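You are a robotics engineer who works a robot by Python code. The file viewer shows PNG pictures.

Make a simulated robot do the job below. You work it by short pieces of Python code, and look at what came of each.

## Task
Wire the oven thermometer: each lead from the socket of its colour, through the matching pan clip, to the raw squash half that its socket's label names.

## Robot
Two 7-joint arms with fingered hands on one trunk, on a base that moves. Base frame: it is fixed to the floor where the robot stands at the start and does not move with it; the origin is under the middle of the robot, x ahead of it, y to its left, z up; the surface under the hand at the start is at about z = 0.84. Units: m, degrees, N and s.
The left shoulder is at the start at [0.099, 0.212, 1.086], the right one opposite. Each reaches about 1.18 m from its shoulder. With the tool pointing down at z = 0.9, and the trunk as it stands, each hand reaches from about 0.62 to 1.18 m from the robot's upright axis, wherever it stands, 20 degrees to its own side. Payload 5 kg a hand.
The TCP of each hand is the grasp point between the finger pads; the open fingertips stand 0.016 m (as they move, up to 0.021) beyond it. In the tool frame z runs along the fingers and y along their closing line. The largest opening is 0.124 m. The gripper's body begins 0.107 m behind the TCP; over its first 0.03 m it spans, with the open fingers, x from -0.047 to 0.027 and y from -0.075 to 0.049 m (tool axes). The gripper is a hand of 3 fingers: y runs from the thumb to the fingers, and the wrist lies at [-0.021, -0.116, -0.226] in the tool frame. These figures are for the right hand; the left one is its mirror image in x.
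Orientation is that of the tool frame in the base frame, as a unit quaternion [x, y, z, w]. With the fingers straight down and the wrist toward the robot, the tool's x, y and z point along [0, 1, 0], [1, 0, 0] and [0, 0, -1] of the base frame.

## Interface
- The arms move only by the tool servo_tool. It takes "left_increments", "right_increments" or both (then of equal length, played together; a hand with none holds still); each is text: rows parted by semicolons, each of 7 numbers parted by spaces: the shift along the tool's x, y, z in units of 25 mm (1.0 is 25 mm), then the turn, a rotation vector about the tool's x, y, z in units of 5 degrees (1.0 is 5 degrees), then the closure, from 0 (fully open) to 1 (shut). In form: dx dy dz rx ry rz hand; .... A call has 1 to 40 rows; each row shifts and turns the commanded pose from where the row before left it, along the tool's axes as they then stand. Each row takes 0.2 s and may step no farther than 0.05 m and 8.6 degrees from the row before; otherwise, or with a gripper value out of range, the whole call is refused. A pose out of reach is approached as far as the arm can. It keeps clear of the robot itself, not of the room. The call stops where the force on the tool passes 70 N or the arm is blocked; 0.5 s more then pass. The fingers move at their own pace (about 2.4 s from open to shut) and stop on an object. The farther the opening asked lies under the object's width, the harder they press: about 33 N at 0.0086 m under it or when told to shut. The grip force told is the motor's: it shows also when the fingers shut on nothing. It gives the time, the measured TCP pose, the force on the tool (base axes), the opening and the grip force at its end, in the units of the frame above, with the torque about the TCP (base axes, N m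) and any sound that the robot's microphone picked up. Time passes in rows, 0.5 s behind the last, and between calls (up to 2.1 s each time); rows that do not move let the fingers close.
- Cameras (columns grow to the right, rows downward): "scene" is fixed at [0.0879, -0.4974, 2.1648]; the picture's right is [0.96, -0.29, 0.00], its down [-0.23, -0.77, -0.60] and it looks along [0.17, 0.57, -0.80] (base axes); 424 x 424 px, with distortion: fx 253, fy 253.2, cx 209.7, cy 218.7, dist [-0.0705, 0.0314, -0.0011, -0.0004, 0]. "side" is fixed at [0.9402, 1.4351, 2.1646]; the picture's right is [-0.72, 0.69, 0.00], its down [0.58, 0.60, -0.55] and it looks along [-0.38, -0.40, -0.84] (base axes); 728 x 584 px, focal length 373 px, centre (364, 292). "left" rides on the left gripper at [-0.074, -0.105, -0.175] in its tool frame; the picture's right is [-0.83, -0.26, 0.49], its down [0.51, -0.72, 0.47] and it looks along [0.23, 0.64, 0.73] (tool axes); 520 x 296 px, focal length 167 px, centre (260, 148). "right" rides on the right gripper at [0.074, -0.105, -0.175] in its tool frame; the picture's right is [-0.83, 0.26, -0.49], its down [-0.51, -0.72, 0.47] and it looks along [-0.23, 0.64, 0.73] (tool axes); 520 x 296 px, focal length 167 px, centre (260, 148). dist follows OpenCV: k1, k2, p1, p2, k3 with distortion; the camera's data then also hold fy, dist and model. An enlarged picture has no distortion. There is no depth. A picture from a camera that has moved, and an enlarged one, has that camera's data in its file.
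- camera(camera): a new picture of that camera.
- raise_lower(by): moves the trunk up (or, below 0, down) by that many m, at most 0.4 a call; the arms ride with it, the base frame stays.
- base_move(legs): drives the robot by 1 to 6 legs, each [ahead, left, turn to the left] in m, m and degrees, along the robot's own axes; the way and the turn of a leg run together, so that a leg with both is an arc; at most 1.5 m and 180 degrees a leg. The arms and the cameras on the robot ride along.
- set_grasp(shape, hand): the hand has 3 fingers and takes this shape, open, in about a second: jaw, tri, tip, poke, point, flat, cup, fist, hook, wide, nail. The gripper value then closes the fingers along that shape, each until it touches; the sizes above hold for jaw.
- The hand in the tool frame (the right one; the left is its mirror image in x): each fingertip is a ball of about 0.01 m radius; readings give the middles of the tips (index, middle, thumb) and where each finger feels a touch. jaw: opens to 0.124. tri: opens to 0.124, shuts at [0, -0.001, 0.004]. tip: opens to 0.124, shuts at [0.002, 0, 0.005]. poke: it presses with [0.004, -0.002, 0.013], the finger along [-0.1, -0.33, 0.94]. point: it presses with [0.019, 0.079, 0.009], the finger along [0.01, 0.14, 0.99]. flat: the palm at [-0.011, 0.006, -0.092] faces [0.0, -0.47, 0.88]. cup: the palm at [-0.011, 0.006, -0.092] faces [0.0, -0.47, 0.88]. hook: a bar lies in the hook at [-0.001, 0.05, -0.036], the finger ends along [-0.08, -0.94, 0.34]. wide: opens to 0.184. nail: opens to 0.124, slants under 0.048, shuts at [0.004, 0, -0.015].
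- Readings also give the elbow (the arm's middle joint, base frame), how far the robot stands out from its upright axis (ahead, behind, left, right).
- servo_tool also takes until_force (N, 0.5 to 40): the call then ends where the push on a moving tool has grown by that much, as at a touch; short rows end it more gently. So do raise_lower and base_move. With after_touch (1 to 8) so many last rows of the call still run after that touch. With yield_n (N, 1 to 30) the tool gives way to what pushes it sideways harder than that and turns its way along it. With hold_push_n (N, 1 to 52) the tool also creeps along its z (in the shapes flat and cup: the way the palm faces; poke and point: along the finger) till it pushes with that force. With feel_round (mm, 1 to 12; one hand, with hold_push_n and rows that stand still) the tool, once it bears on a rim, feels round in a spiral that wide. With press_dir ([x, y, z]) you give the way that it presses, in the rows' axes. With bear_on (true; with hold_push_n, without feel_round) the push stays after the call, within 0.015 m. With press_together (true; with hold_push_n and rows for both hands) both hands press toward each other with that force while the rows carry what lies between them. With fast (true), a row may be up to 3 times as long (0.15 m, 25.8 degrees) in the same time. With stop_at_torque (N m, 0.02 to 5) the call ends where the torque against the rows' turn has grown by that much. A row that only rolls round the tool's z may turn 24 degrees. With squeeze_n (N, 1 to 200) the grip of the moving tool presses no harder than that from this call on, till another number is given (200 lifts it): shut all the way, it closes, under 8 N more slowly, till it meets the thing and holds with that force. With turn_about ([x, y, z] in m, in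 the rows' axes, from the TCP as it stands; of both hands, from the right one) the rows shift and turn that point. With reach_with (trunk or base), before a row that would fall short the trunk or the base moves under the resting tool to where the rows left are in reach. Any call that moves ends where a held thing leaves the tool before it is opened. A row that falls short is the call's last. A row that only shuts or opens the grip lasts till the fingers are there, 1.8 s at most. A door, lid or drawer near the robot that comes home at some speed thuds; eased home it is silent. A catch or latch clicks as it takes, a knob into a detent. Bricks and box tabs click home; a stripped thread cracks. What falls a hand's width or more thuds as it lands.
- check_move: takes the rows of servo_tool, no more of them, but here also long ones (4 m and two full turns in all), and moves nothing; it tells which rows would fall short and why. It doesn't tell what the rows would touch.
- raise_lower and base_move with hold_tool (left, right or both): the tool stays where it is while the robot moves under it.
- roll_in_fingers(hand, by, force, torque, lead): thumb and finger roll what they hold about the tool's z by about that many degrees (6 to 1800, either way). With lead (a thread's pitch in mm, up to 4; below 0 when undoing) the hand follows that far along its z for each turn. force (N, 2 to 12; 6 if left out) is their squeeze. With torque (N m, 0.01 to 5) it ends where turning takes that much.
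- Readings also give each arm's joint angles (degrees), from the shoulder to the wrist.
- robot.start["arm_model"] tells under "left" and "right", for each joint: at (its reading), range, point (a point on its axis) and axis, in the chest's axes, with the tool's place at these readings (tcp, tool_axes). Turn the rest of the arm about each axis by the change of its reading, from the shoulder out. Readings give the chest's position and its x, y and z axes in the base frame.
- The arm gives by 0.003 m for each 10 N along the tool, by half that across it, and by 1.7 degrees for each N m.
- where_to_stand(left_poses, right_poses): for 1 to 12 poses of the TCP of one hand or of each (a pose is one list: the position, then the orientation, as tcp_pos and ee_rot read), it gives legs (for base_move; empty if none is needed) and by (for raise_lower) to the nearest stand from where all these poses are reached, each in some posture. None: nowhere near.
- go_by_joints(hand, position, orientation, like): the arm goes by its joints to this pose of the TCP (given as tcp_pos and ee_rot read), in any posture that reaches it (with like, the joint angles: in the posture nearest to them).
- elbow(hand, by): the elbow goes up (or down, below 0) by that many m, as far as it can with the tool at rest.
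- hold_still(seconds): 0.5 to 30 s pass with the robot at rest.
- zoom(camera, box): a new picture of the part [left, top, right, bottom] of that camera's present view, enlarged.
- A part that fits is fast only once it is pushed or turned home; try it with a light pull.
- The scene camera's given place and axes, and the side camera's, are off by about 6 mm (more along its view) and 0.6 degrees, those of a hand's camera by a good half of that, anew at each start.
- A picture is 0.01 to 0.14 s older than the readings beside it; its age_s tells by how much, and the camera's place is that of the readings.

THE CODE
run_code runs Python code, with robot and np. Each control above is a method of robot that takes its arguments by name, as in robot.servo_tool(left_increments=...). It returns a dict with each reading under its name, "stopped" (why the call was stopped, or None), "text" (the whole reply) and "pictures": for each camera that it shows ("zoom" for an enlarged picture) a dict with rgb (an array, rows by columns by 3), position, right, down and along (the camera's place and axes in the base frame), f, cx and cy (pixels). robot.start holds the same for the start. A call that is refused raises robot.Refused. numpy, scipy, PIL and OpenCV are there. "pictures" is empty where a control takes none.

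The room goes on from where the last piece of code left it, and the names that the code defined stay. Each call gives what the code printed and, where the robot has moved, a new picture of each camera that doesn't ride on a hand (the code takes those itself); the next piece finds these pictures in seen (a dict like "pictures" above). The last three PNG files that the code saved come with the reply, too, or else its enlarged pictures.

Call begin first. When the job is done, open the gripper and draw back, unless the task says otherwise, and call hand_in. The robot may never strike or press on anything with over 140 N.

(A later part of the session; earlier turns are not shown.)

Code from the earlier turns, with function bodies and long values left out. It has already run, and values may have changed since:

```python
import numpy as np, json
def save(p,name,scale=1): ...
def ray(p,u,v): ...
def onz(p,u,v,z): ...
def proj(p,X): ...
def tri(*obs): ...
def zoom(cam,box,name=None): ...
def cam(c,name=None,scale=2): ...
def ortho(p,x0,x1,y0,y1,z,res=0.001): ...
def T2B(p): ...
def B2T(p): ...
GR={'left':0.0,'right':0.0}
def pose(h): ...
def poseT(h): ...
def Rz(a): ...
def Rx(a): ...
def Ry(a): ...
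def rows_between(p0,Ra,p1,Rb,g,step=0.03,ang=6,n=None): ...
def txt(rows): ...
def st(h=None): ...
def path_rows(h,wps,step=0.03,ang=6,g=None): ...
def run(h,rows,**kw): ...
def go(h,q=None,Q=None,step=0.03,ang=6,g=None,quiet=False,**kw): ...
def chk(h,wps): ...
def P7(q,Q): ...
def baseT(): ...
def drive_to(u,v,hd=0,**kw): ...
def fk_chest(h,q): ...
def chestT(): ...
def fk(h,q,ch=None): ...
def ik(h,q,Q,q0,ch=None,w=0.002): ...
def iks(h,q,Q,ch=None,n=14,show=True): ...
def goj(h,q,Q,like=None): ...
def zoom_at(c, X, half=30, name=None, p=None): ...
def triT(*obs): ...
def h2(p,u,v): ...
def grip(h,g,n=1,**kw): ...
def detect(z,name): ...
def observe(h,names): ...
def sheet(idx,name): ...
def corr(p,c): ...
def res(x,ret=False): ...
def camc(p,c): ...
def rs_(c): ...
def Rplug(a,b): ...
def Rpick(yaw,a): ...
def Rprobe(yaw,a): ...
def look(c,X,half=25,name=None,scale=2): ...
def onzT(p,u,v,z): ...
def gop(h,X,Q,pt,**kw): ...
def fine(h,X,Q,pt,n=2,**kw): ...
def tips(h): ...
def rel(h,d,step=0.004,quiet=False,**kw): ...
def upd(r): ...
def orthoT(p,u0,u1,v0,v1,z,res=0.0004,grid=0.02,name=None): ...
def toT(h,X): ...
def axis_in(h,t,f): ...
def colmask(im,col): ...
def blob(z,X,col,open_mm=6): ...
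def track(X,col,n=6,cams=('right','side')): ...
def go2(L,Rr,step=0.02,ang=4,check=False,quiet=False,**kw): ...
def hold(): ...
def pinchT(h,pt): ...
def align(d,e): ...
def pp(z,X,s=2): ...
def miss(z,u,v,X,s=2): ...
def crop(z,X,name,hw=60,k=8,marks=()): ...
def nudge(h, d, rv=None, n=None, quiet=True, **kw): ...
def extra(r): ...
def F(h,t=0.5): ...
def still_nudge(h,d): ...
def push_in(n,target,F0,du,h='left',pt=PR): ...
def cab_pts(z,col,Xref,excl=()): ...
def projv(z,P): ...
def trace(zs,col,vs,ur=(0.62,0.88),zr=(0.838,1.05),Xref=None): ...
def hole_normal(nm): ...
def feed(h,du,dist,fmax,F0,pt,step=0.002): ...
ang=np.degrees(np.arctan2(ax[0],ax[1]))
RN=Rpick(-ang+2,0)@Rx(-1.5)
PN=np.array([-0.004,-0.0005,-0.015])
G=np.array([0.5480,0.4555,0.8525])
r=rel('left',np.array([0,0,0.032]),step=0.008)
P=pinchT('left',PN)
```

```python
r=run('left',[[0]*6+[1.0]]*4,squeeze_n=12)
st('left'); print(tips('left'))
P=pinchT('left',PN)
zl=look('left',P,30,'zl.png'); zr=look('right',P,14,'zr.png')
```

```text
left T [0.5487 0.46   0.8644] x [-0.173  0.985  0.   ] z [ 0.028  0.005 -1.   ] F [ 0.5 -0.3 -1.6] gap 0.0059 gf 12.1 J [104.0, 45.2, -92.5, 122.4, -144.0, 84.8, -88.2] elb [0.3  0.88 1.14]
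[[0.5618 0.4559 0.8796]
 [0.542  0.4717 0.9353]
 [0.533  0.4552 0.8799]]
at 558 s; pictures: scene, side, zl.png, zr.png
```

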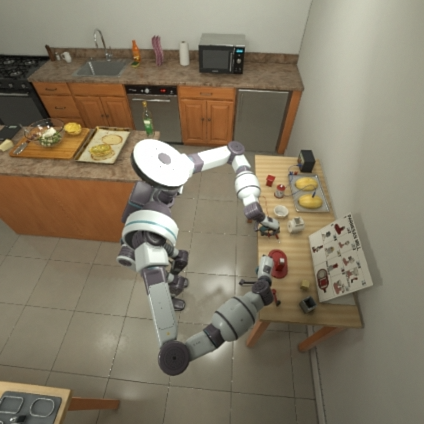

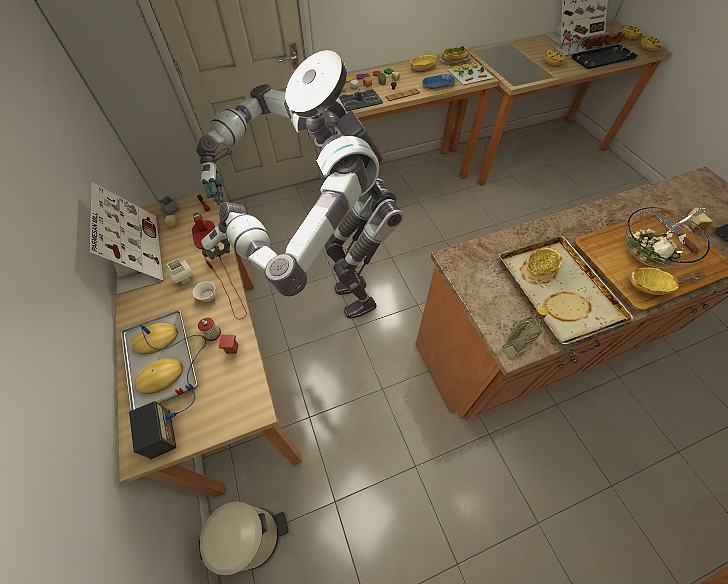

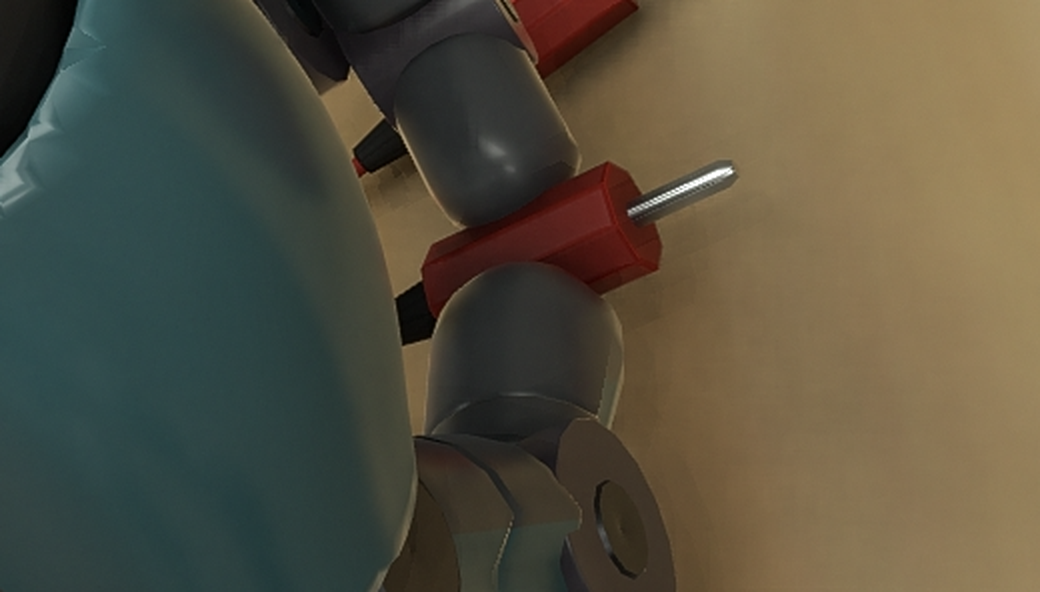

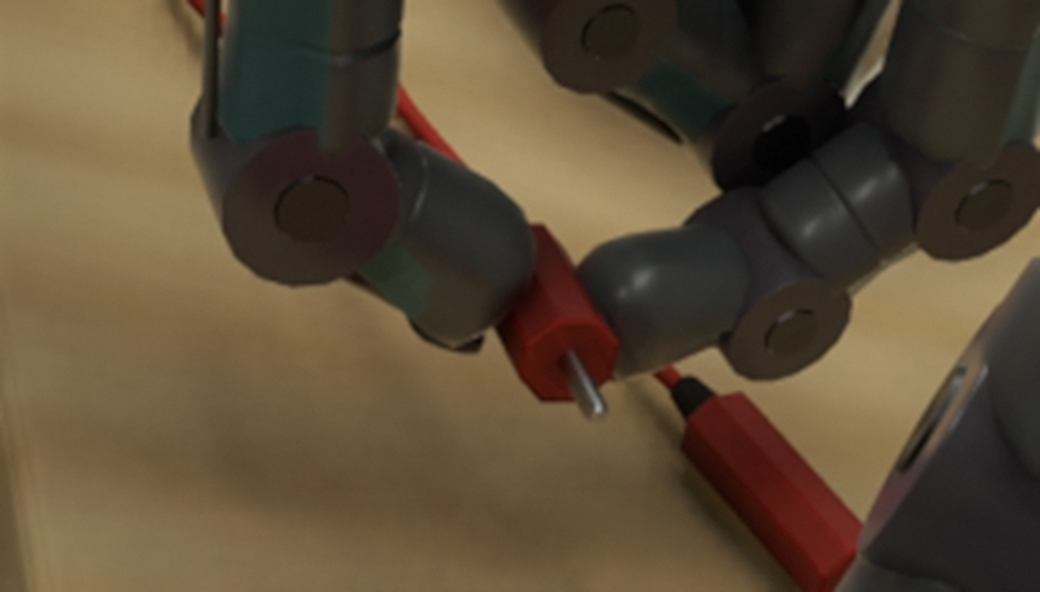

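```python
t,e1=triT(h2(zl,735,171),h2(zr,597,413)); f,e2=triT(h2(zl,630,215),h2(zr,567,358))
print(t,f,e1,e2, np.linalg.norm(t-f))
print(axis_in('left',t,f))
zl_ref=zl
q,Q=poseT('right')
r=go('right',q+np.array([0,0,0.14]),Q,step=0.025)
yaw=-ang+2
print(chk('left',[(np.array([0.56,0.48,1.10]),Rpick(yaw,10)),(np.array([0.58,0.48,1.35]),Rpick(yaw,45)),(np.array([0.59,0.48,1.52]),Rpick(yaw,72)),(np.array([0.59,0.47,1.60]),Rpick(yaw,78)),(np.array([0.59,0.46,1.73]),Rpick(yaw,80))]))
```

```text
[0.5499 0.4261 0.8805] [0.5493 0.4401 0.8803] [0.0001, 0.0001] [0.0002, 0.0002] 0.014039883099730761
tip [-0.0336 -0.0042 -0.0163] dir [-0.991  -0.1322 -0.0193] L 0.0140 a -1.1 yaw -7.6
(array([-0.0336, -0.0042, -0.0163]), array([-0.991 , -0.1322, -0.0193]))
right T [0.48   0.2071 1.1017] x [-0.937  0.303  0.171] z [ 0.003  0.498 -0.867] F [ 0.5  0.  -0.5] gap 0.019 gf 0.1 J [90.5, 69.3, -55.5, 118.7, 125.1, -46.9, -32.3] elb [ 0.13 -0.29  1.15]
every row is in reach
left fingertips at the last pose, as now bent (base frame): [[0.741, 0.213, 1.739], [0.74, 0.273, 1.729], [0.714, 0.221, 1.735]]
at 560 s; pictures: scene, side
```

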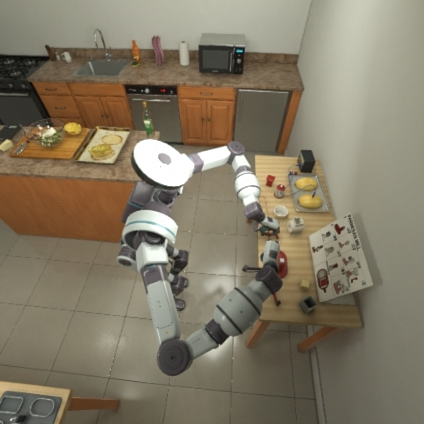

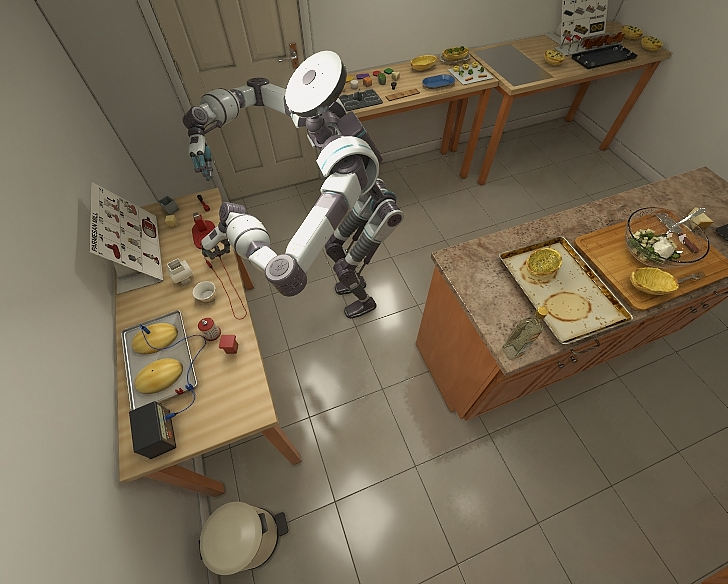

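```python
TIP=np.array([-0.0336,-0.0042,-0.0163]); DIR=np.array([-0.991,-0.1322,-0.0193])
r=go('left',np.array([0.56,0.48,1.10]),Rpick(yaw,10),step=0.012,ang=3)
r=go('left',np.array([0.58,0.49,1.30]),Rpick(yaw,40),step=0.012,ang=3)
a=cam('right','r.png'); zl=look('left',pinchT('left',PN),30,'zl.png'); zs=look('side',np.array([0.58,0.55,1.0]),14,'zs.png',1)
```

```text
left T [0.5625 0.4814 1.0993] x [-0.153  0.973 -0.175] z [ 0.024 -0.173 -0.985] F [-0.2  0.1  0. ] gap 0.0063 gf 12.2 J [118.2, 52.1, -77.2, 123.5, -117.8, 85.4, -97.3] elb [0.27 0.92 1.23]
left T [0.5797 0.49   1.3015] x [-0.131  0.754 -0.644] z [ 0.112 -0.634 -0.765] F [-0.3 -0.4 -0.6] gap 0.0063 gf 12.1 J [119.8, 58.7, -61.5, 117.1, -100.5, 70.4, -95.6] elb [0.22 0.96 1.25]
at 568 s; pictures: scene, side, r.png, zl.png, zs.png
```

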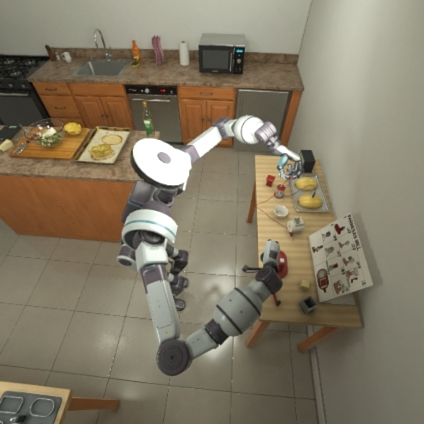

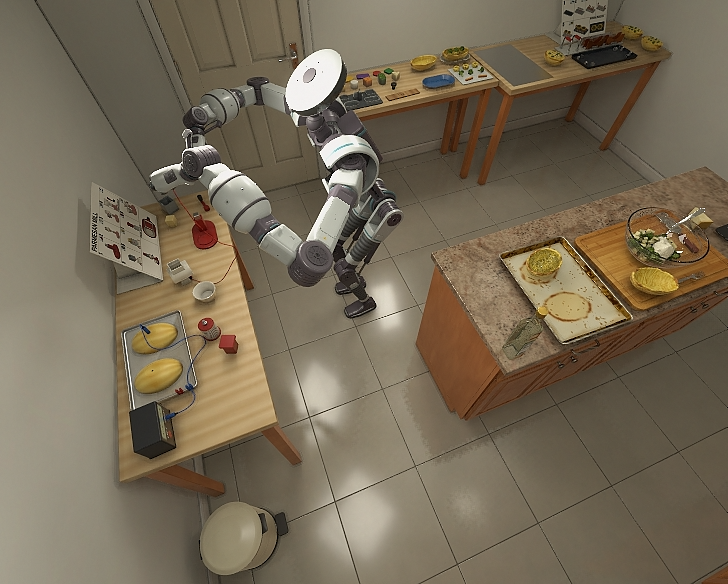

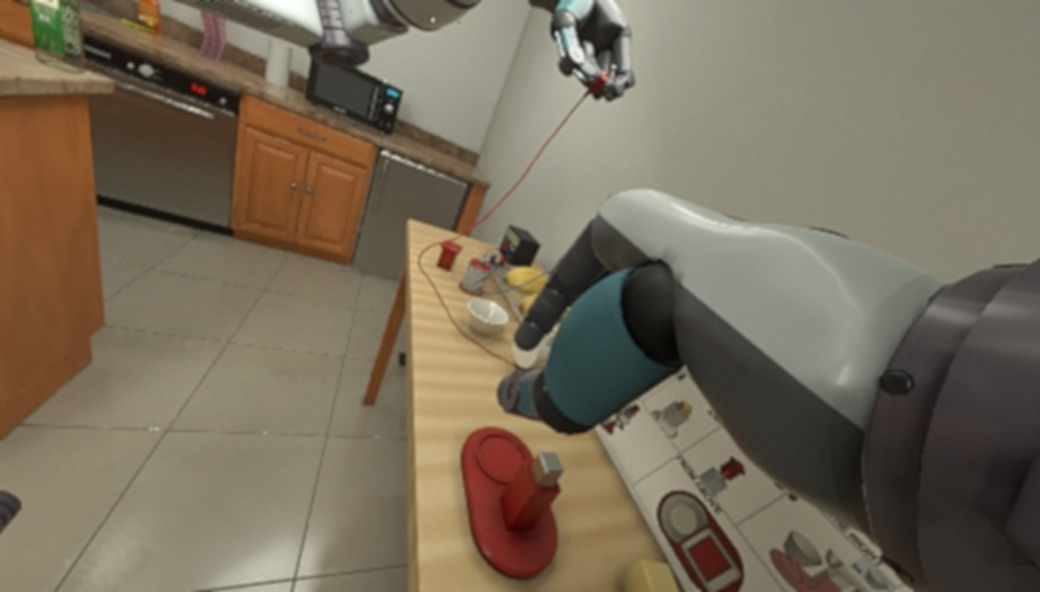

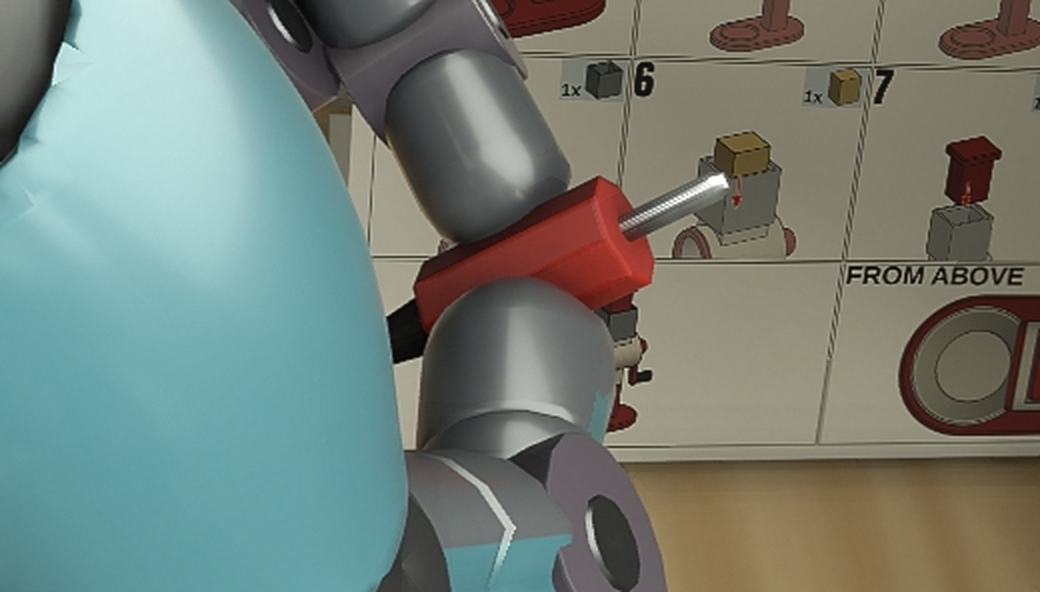

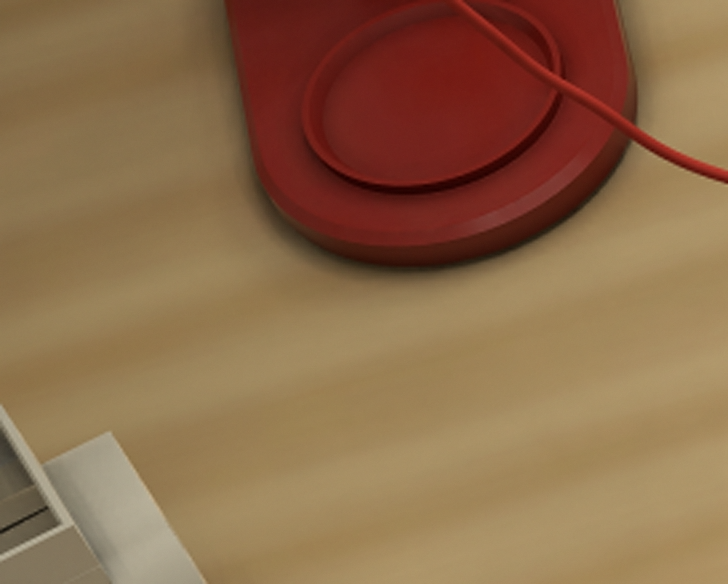

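```python
zs=look('side',np.array([0.62,0.56,0.86]),8,'zs.png',1); zc=look('scene',np.array([0.62,0.56,0.86]),8,'zc.png',2); a=look('right',np.array([0.60,0.56,0.9]),30,'r.png')
```

```text
at 568 s; pictures: zs.png, zc.png, r.png
```

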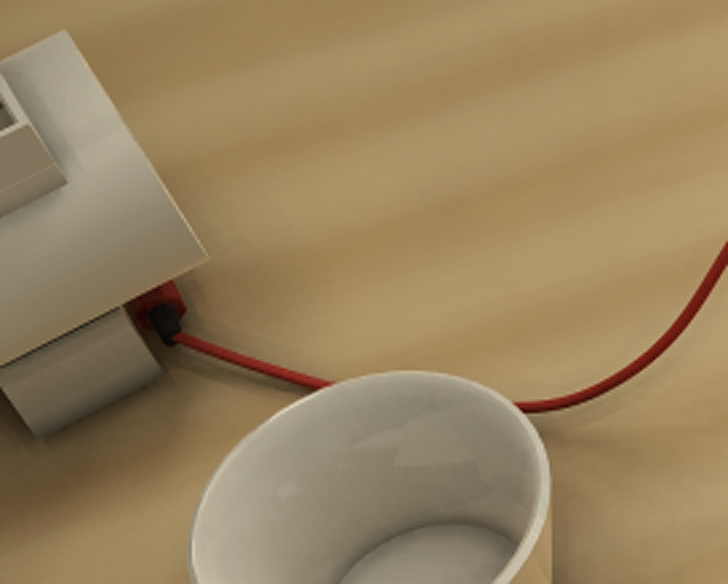

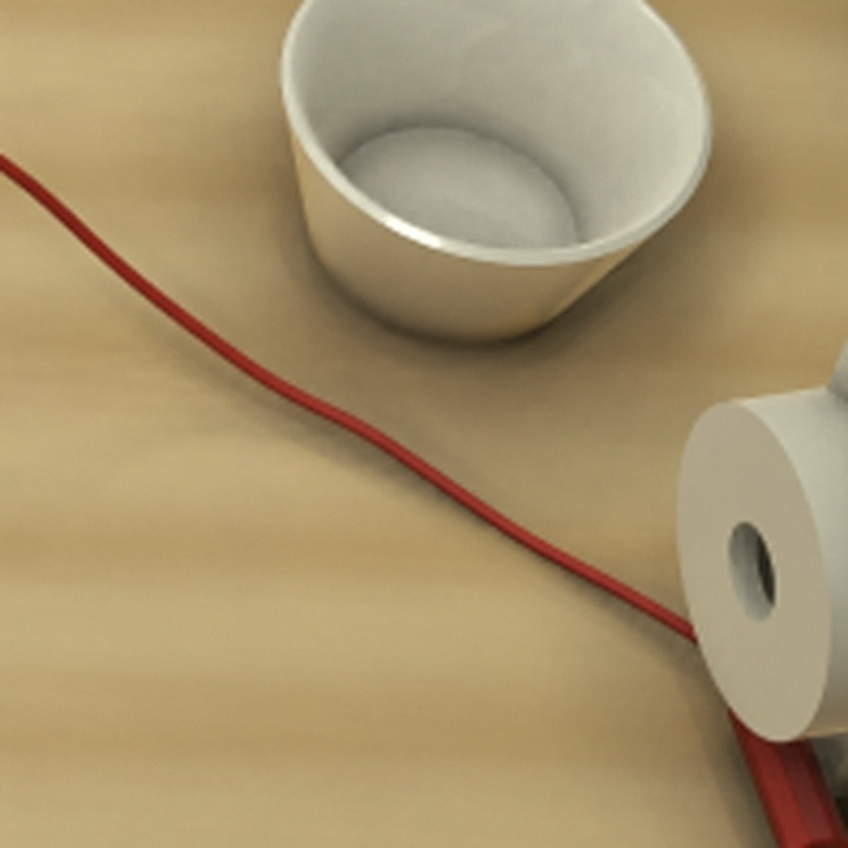

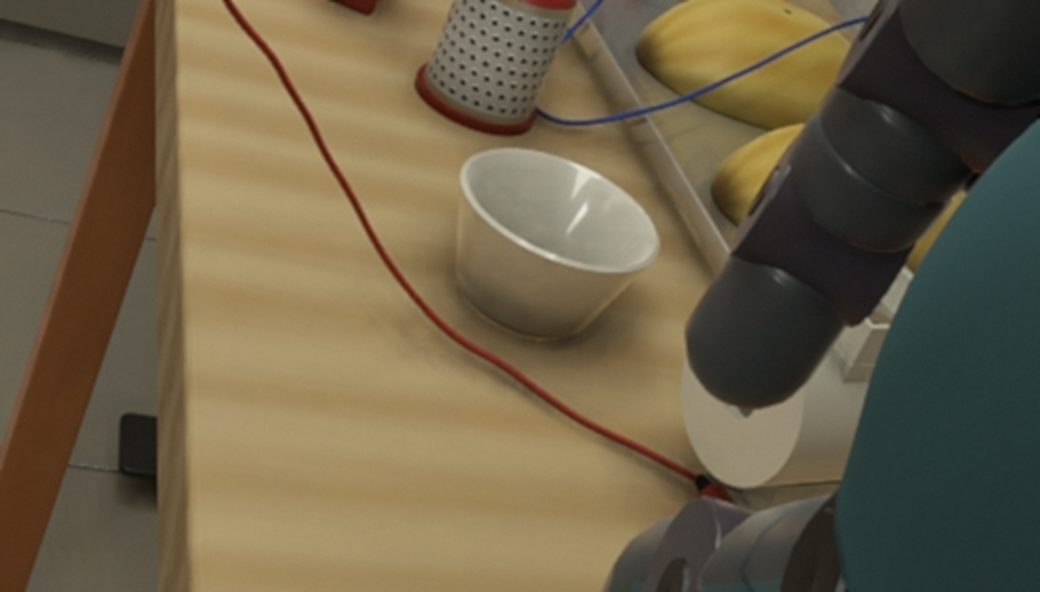

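```python
print(chk('left',[(np.array([0.40,0.55,1.28]),Rpick(yaw,40)),(np.array([0.30,0.58,1.28]),Rpick(yaw,40)),(np.array([0.30,0.58,1.36]),Rpick(yaw,48))]))
zs0=look('side',np.array([0.68,0.50,0.86]),8,'zs0.png',1); zc0=look('scene',np.array([0.68,0.48,0.86]),8,'zc0.png',2)
```

```text
left hand would fall short: row 4 (row 4: joint 4 at its end (1 is at the shoulder); short by 0.043 m and 0.0 degrees; another posture of the arm reaches the last pose; with reach_with the robot looks for a place from which the rows are in reach)
left fingertips at the last pose, as now bent (base frame): [[0.511, 0.426, 1.375], [0.508, 0.483, 1.398], [0.484, 0.435, 1.373]]
at 568 s; pictures: scene, side, zs0.png, zc0.png
```

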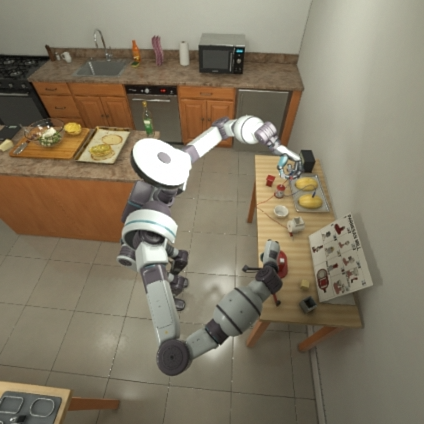

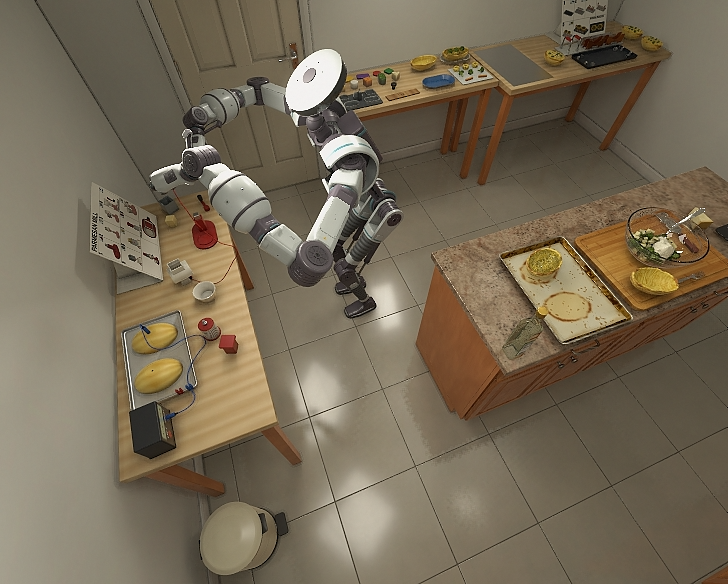

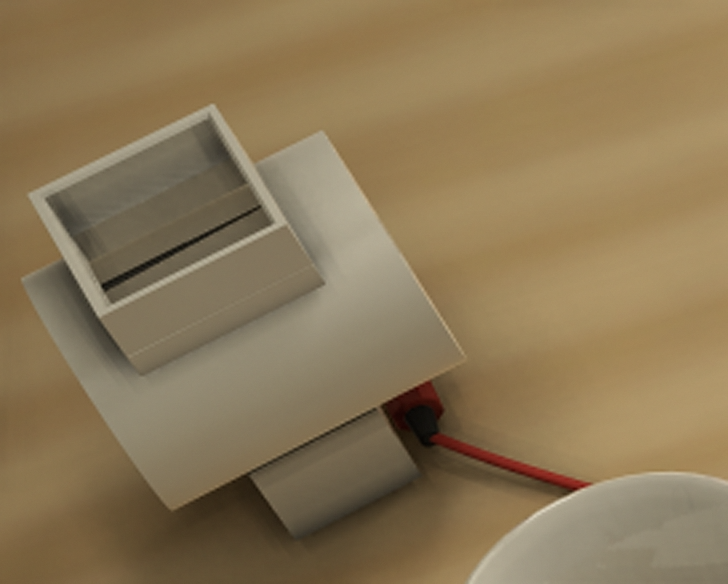

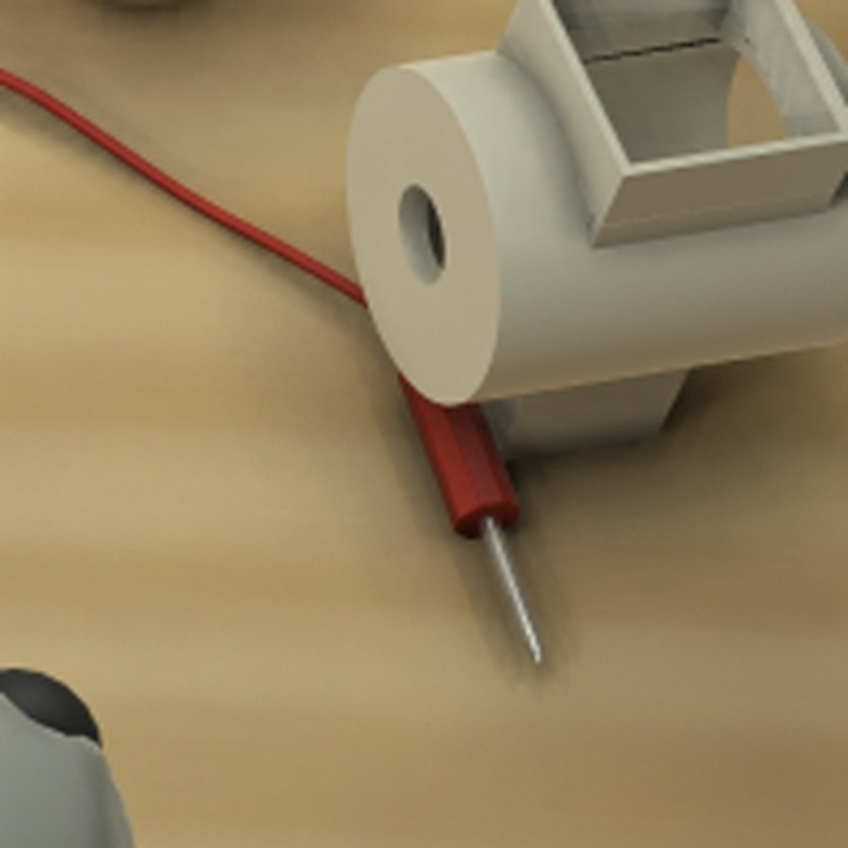

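```python
r=robot.base_move(legs=[[-0.25,0,0]]); upd(r); print(r['stopped']); st()
zs=look('side',np.array([0.62,0.53,0.86]),10,'zs.png',1); zc=look('scene',np.array([0.62,0.50,0.86]),10,'zc.png',2)
```

```text
None
left T [0.3242 0.4871 1.3016] x [-0.13   0.755 -0.643] z [ 0.106 -0.634 -0.766] F [ 0.5  0.2 -1.6] gap 0.0063 gf 12.0 J [119.9, 58.7, -61.4, 117.1, -100.4, 70.6, -95.4] elb [-0.03  0.96  1.25]
right T [0.2232 0.2046 1.1007] x [-0.936  0.307  0.174] z [ 0.002  0.498 -0.867] F [ 0.3  0.3 -0.2] gap 0.019 gf 0.1 J [89.8, 69.3, -55.8, 118.6, 125.1, -46.5, -32.9] elb [-0.13 -0.29  1.16]
at 572 s; pictures: scene, side, zs.png, zc.png
```

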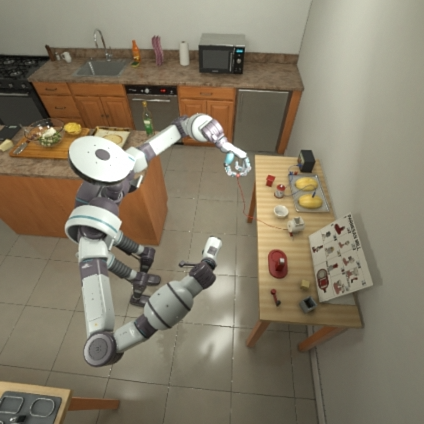

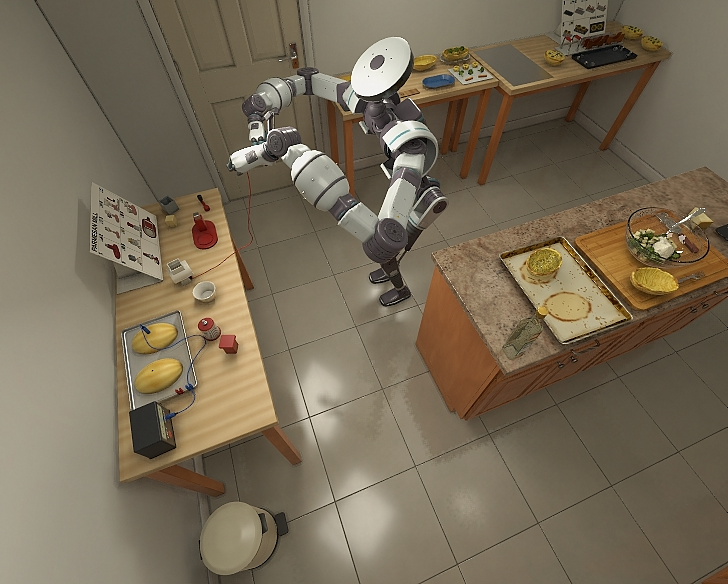

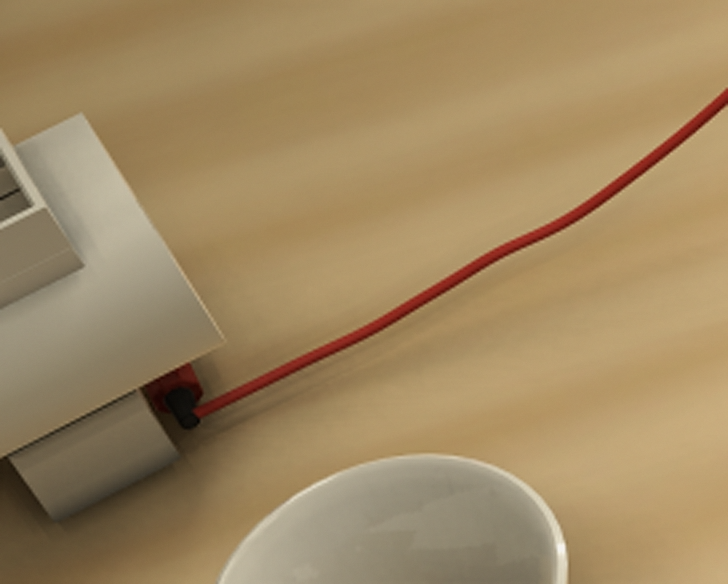

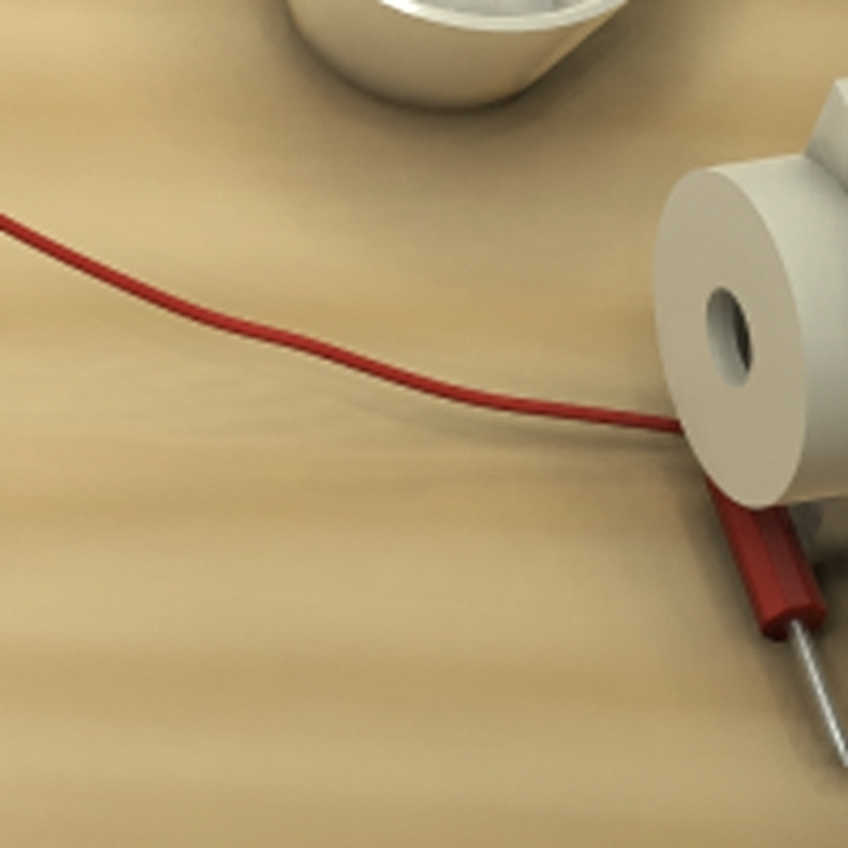

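```python
q,Q=poseT('left')
r=go('left',np.array([0.325,0.487,1.42]),Rpick(yaw,52),step=0.006,ang=2,until_force=4)
zs=look('side',np.array([0.62,0.53,0.86]),10,'zs.png',1); zc=look('scene',np.array([0.62,0.50,0.86]),10,'zc.png',2)
```

```text
left T [0.3222 0.4871 1.419 ] x [-0.099  0.609 -0.787] z [ 0.129 -0.776 -0.617] F [-0.5 -0.1 -0.9] gap 0.0061 gf 12.2 J [124.9, 57.2, -56.2, 110.8, -92.8, 68.4, -93.4] elb [-0.02  0.95  1.28]
at 580 s; pictures: scene, side, zs.png, zc.png
```

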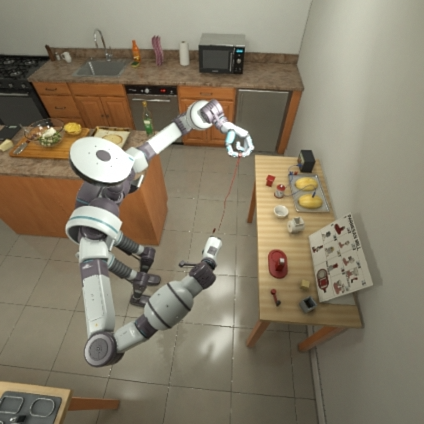

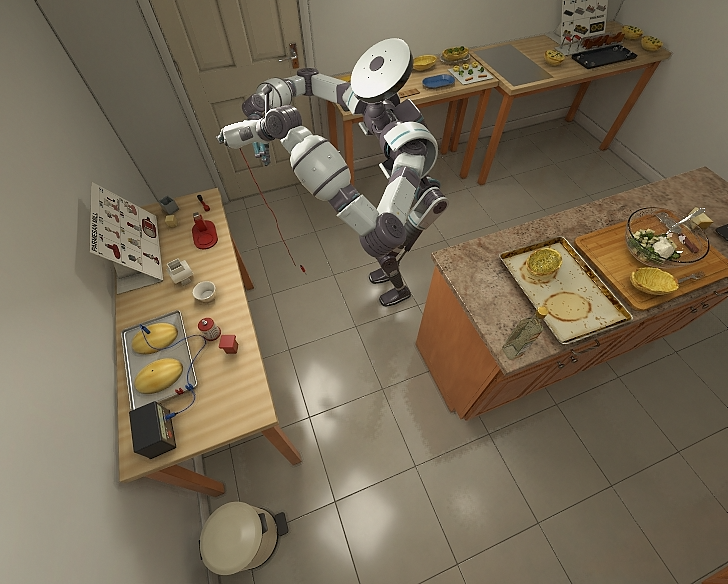

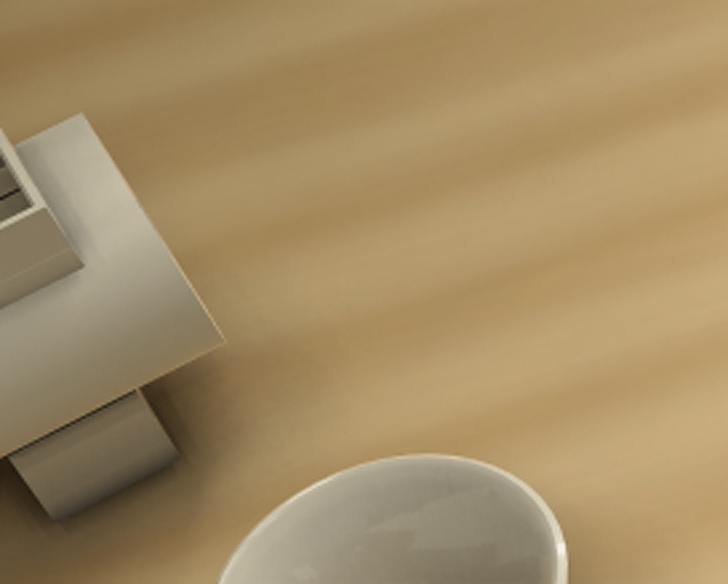

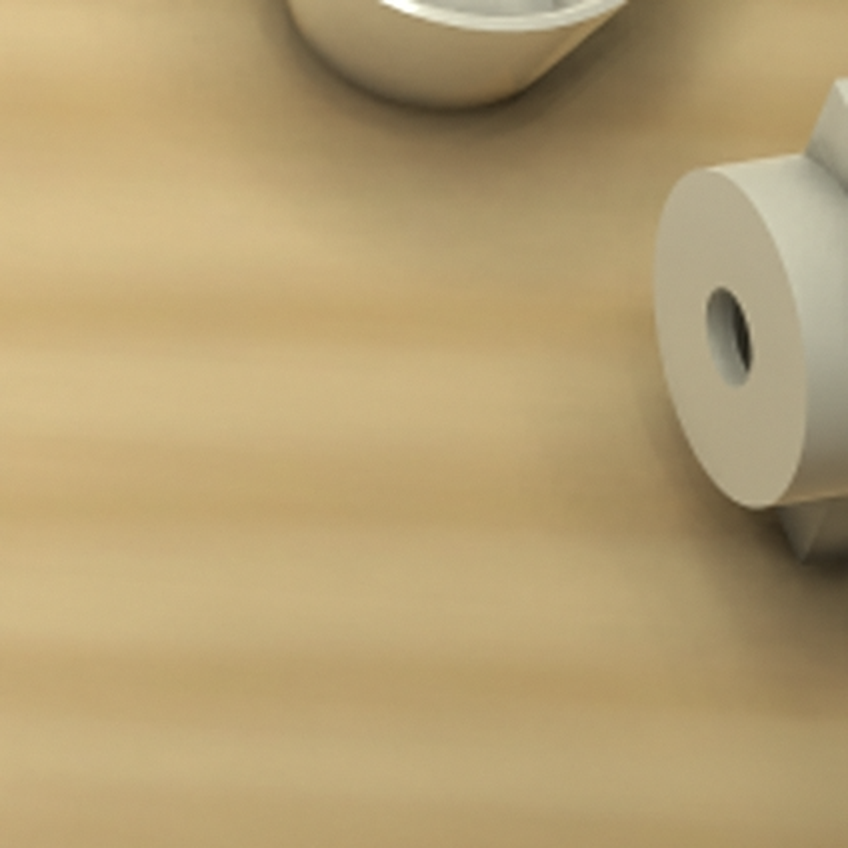

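```python
r=robot.hold_still(seconds=6); upd(r)
r=go('left',np.array([0.325,0.48,1.55]),Rpick(yaw,72),step=0.01,ang=2)
r=go('left',np.array([0.33,0.46,1.73]),Rpick(yaw,80),step=0.01,ang=2)
r=robot.hold_still(seconds=15); upd(r)
zl=look('left',pinchT('left',PN),30,'zl.png'); a=cam('right','r.png')
print(extra(r))
```

```text
left T [0.3278 0.4814 1.5509] x [-0.053  0.303 -0.951] z [ 0.163 -0.937 -0.308] F [ 0.4 -0.2  0. ] gap 0.0061 gf 12.1 J [125.3, 54.3, -49.5, 105.3, -91.4, 59.6, -84.3] elb [-0.01  0.94  1.29]
left T [0.3291 0.4583 1.7291] x [-0.031  0.17  -0.985] z [ 0.167 -0.971 -0.173] F [-1.  -0.2 -1. ] gap 0.0061 gf 12.4 J [139.5, 42.4, -49.0, 87.3, -89.8, 64.3, -82.6] elb [0.04 0.87 1.38]
['clock: 610.8']
None
at 612 s; pictures: scene, side, zl.png, r.png
```

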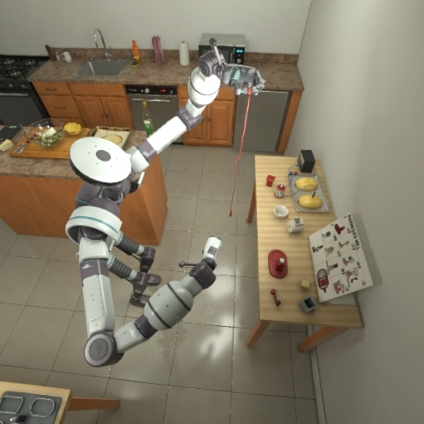

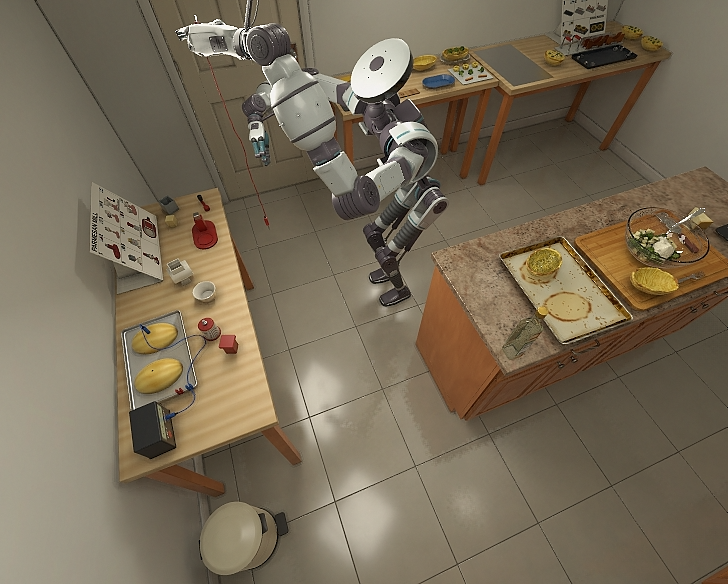

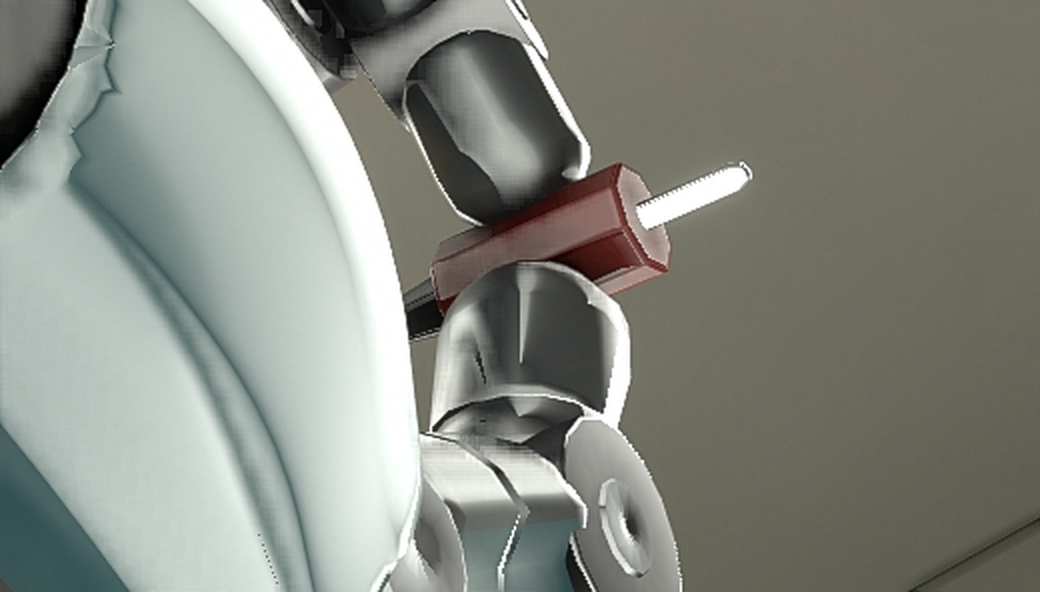

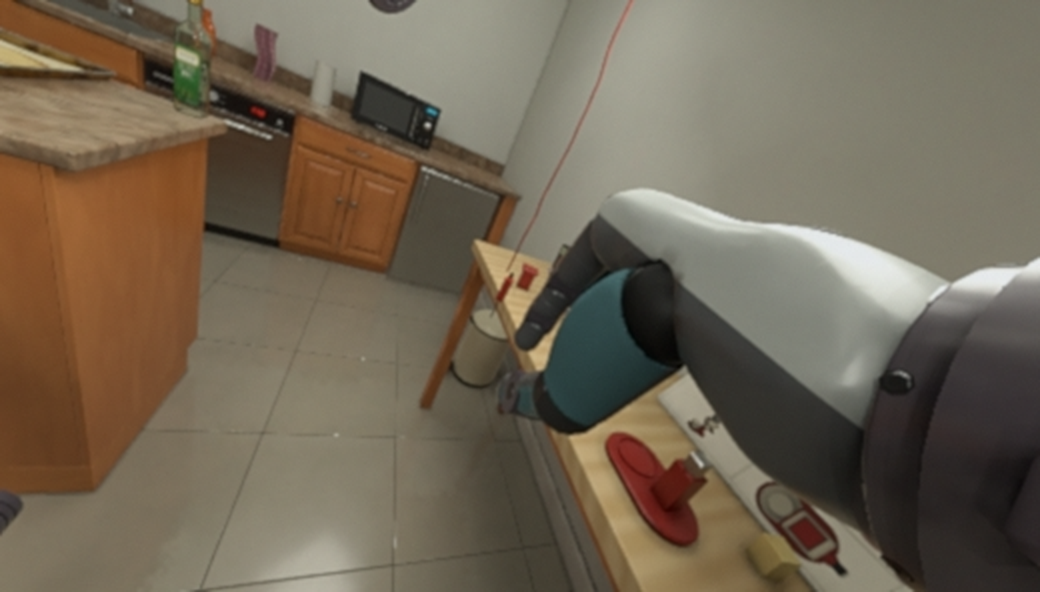

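```python
RQ=Rprobe(0,40); PCR=np.array([0.001,-0.0005,0.0035])
print(chk('right',[(np.array([0.33,0.33,1.04]),RQ),(np.array([0.33,0.47,1.02]),RQ)]))
r=go('right',np.array([0.33,0.33,1.04]),RQ,step=0.02,ang=5,g=0.7)
r=robot.hold_still(seconds=10); upd(r)
print(track(np.array([0.33,0.465,1.02]),'r'))
a=look('right',np.array([0.33,0.465,1.02]),25,'r.png'); b=look('side',np.array([0.33,0.465,1.02]),6,'zs.png',1)
```

```text
every row is in reach
right fingertips at the last pose, as now bent (base frame): [[0.504, 0.306, 1.018], [0.461, 0.262, 1.046], [0.467, 0.319, 1.017]]
right T [0.329  0.3286 1.0409] x [0.005 0.643 0.766] z [-0.003  0.766 -0.643] F [-0.   0.3 -0.5] gap 0.0359 gf 0.0 J [94.8, 54.5, -69.0, 119.7, 58.3, -41.8, 87.6] elb [-0.02 -0.23  1.12]
627.5 [0.3297 0.4748 1.018 ] [0.0004, 0.0004]
628.0 [0.3297 0.4748 1.018 ] [0.0004, 0.0004]
628.5 [0.3297 0.4747 1.018 ] [0.0005, 0.0005]
629.0 [0.3297 0.4747 1.018 ] [0.0005, 0.0005]
629.5 [0.3297 0.4747 1.0179] [0.0005, 0.0005]
630.0 [0.3297 0.4747 1.018 ] [0.0004, 0.0004]
[[0.3297 0.4748 1.018 ]
 [0.3297 0.4748 1.018 ]
 [0.3297 0.4747 1.018 ]
 [0.3297 0.4747 1.018 ]
 [0.3297 0.4747 1.0179]
 [0.3297 0.4747 1.018 ]]
at 630 s; pictures: scene, side, r.png, zs.png
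```

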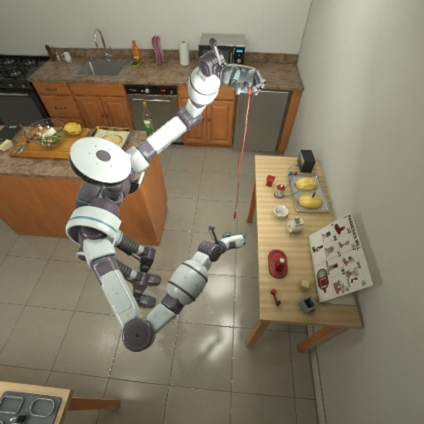

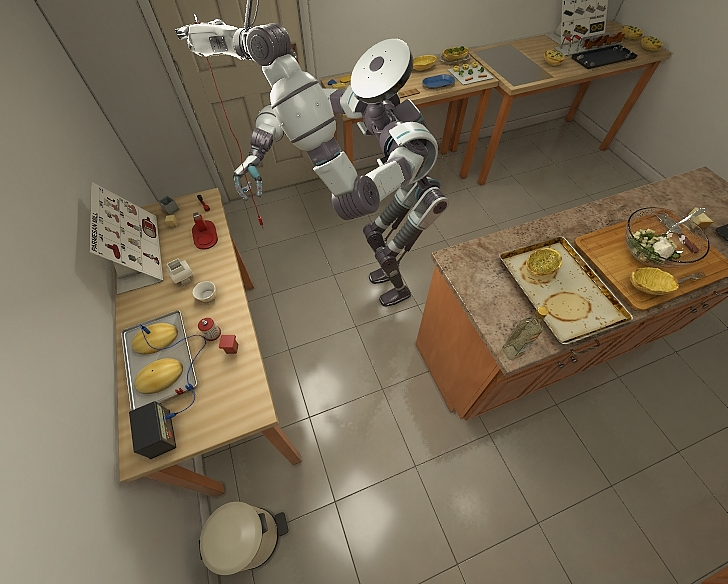

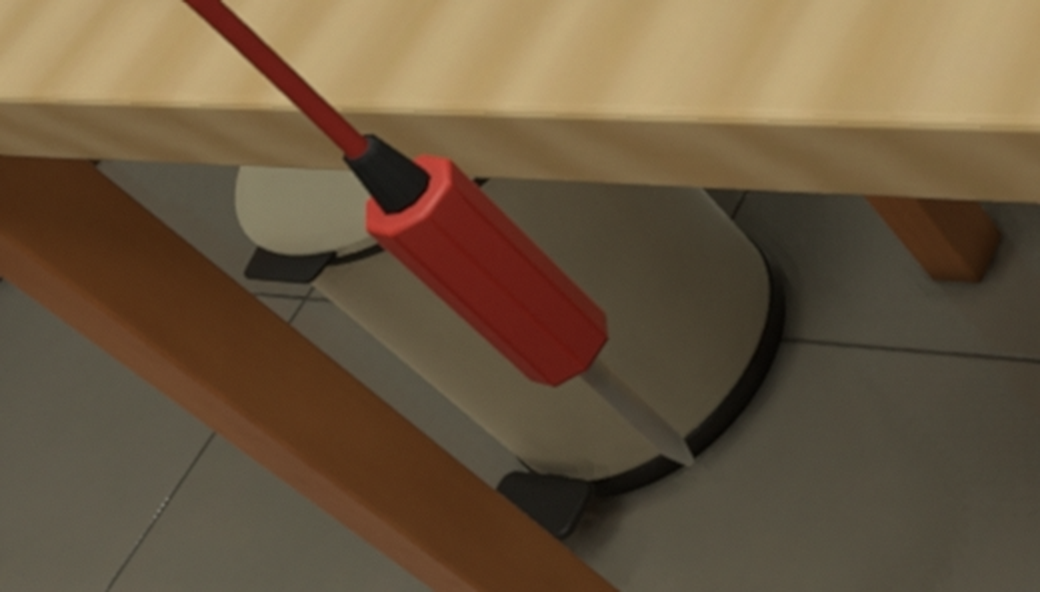

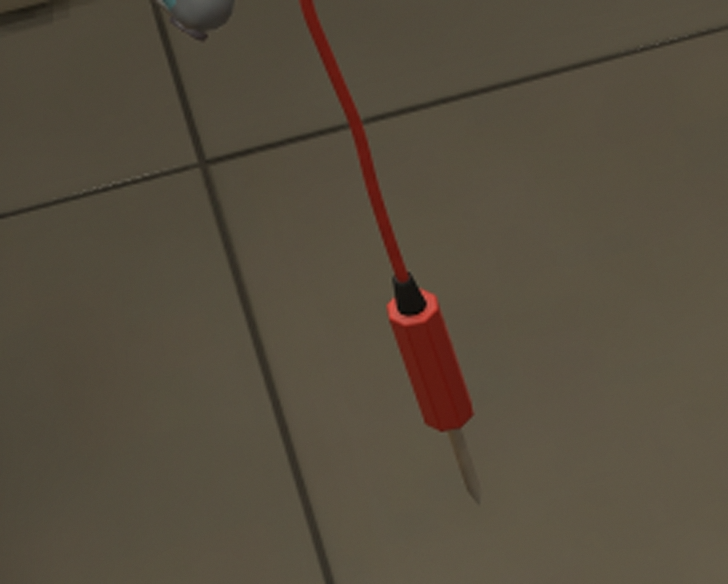

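```python
def hs(p,u,v): return (p,u,v)
try:
    top,e=triT(h2(a,410,195),h2(b,412*2,306*2)); print(top,e)
    tipn,e=triT(h2(a,691,463),h2(b,479*2,503*2)); print(tipn,e)
    bot,e=triT(h2(a,578,362),h2(b,450*2,417*2)); print(bot,e)
except Exception as ex: print(ex)
```

```text
[0.3295 0.4731 1.04  ] [0.0002, 0.0002]
[0.3294 0.4732 0.9655] [0.0004, 0.0004]
[0.329  0.4728 0.9981] [0.0001, 0.0001]
at 630 s; pictures: none, as the robot has not moved
```

```python
RQ=Rprobe(0,48)
HC=np.array([0.3293,0.4733,1.0185])
r=gop('right',HC+np.array([0,-0.05,0.01]),RQ,PCR,step=0.015,ang=3)
r=gop('right',HC+np.array([0,-0.025,0.0]),RQ,PCR,step=0.006,ang=3)
print(pinchT('right',PCR),tips('right'))
a=look('right',HC,25,'r.png'); b=look('side',HC,6,'zs.png',1); c=look('scene',HC,6,'zc.png',2)
```

```text
right T [0.3306 0.4223 1.0276] x [0.001 0.744 0.669] z [ 0.006  0.669 -0.744] F [-0.9 -0.7  0.4] gap 0.0359 gf 0.1 J [98.0, 41.5, -71.5, 118.2, 48.4, -56.0, 94.2] elb [ 0.05 -0.15  1.1 ]
right T [0.3299 0.4436 1.0223] x [-0.004  0.743  0.669] z [-0.001  0.669 -0.743] F [-0.4  0.8  0.2] gap 0.0359 gf 0.0 J [98.0, 39.1, -72.3, 117.3, 46.7, -56.4, 95.3] elb [ 0.06 -0.13  1.1 ]
[0.3294 0.4467 1.0204] [[0.3581 0.4477 1.019 ]
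 [0.3248 0.3967 1.0551]
 [0.3005 0.4464 1.0199]]
at 633 s; pictures: scene, side, r.png, zs.png, zc.png
```

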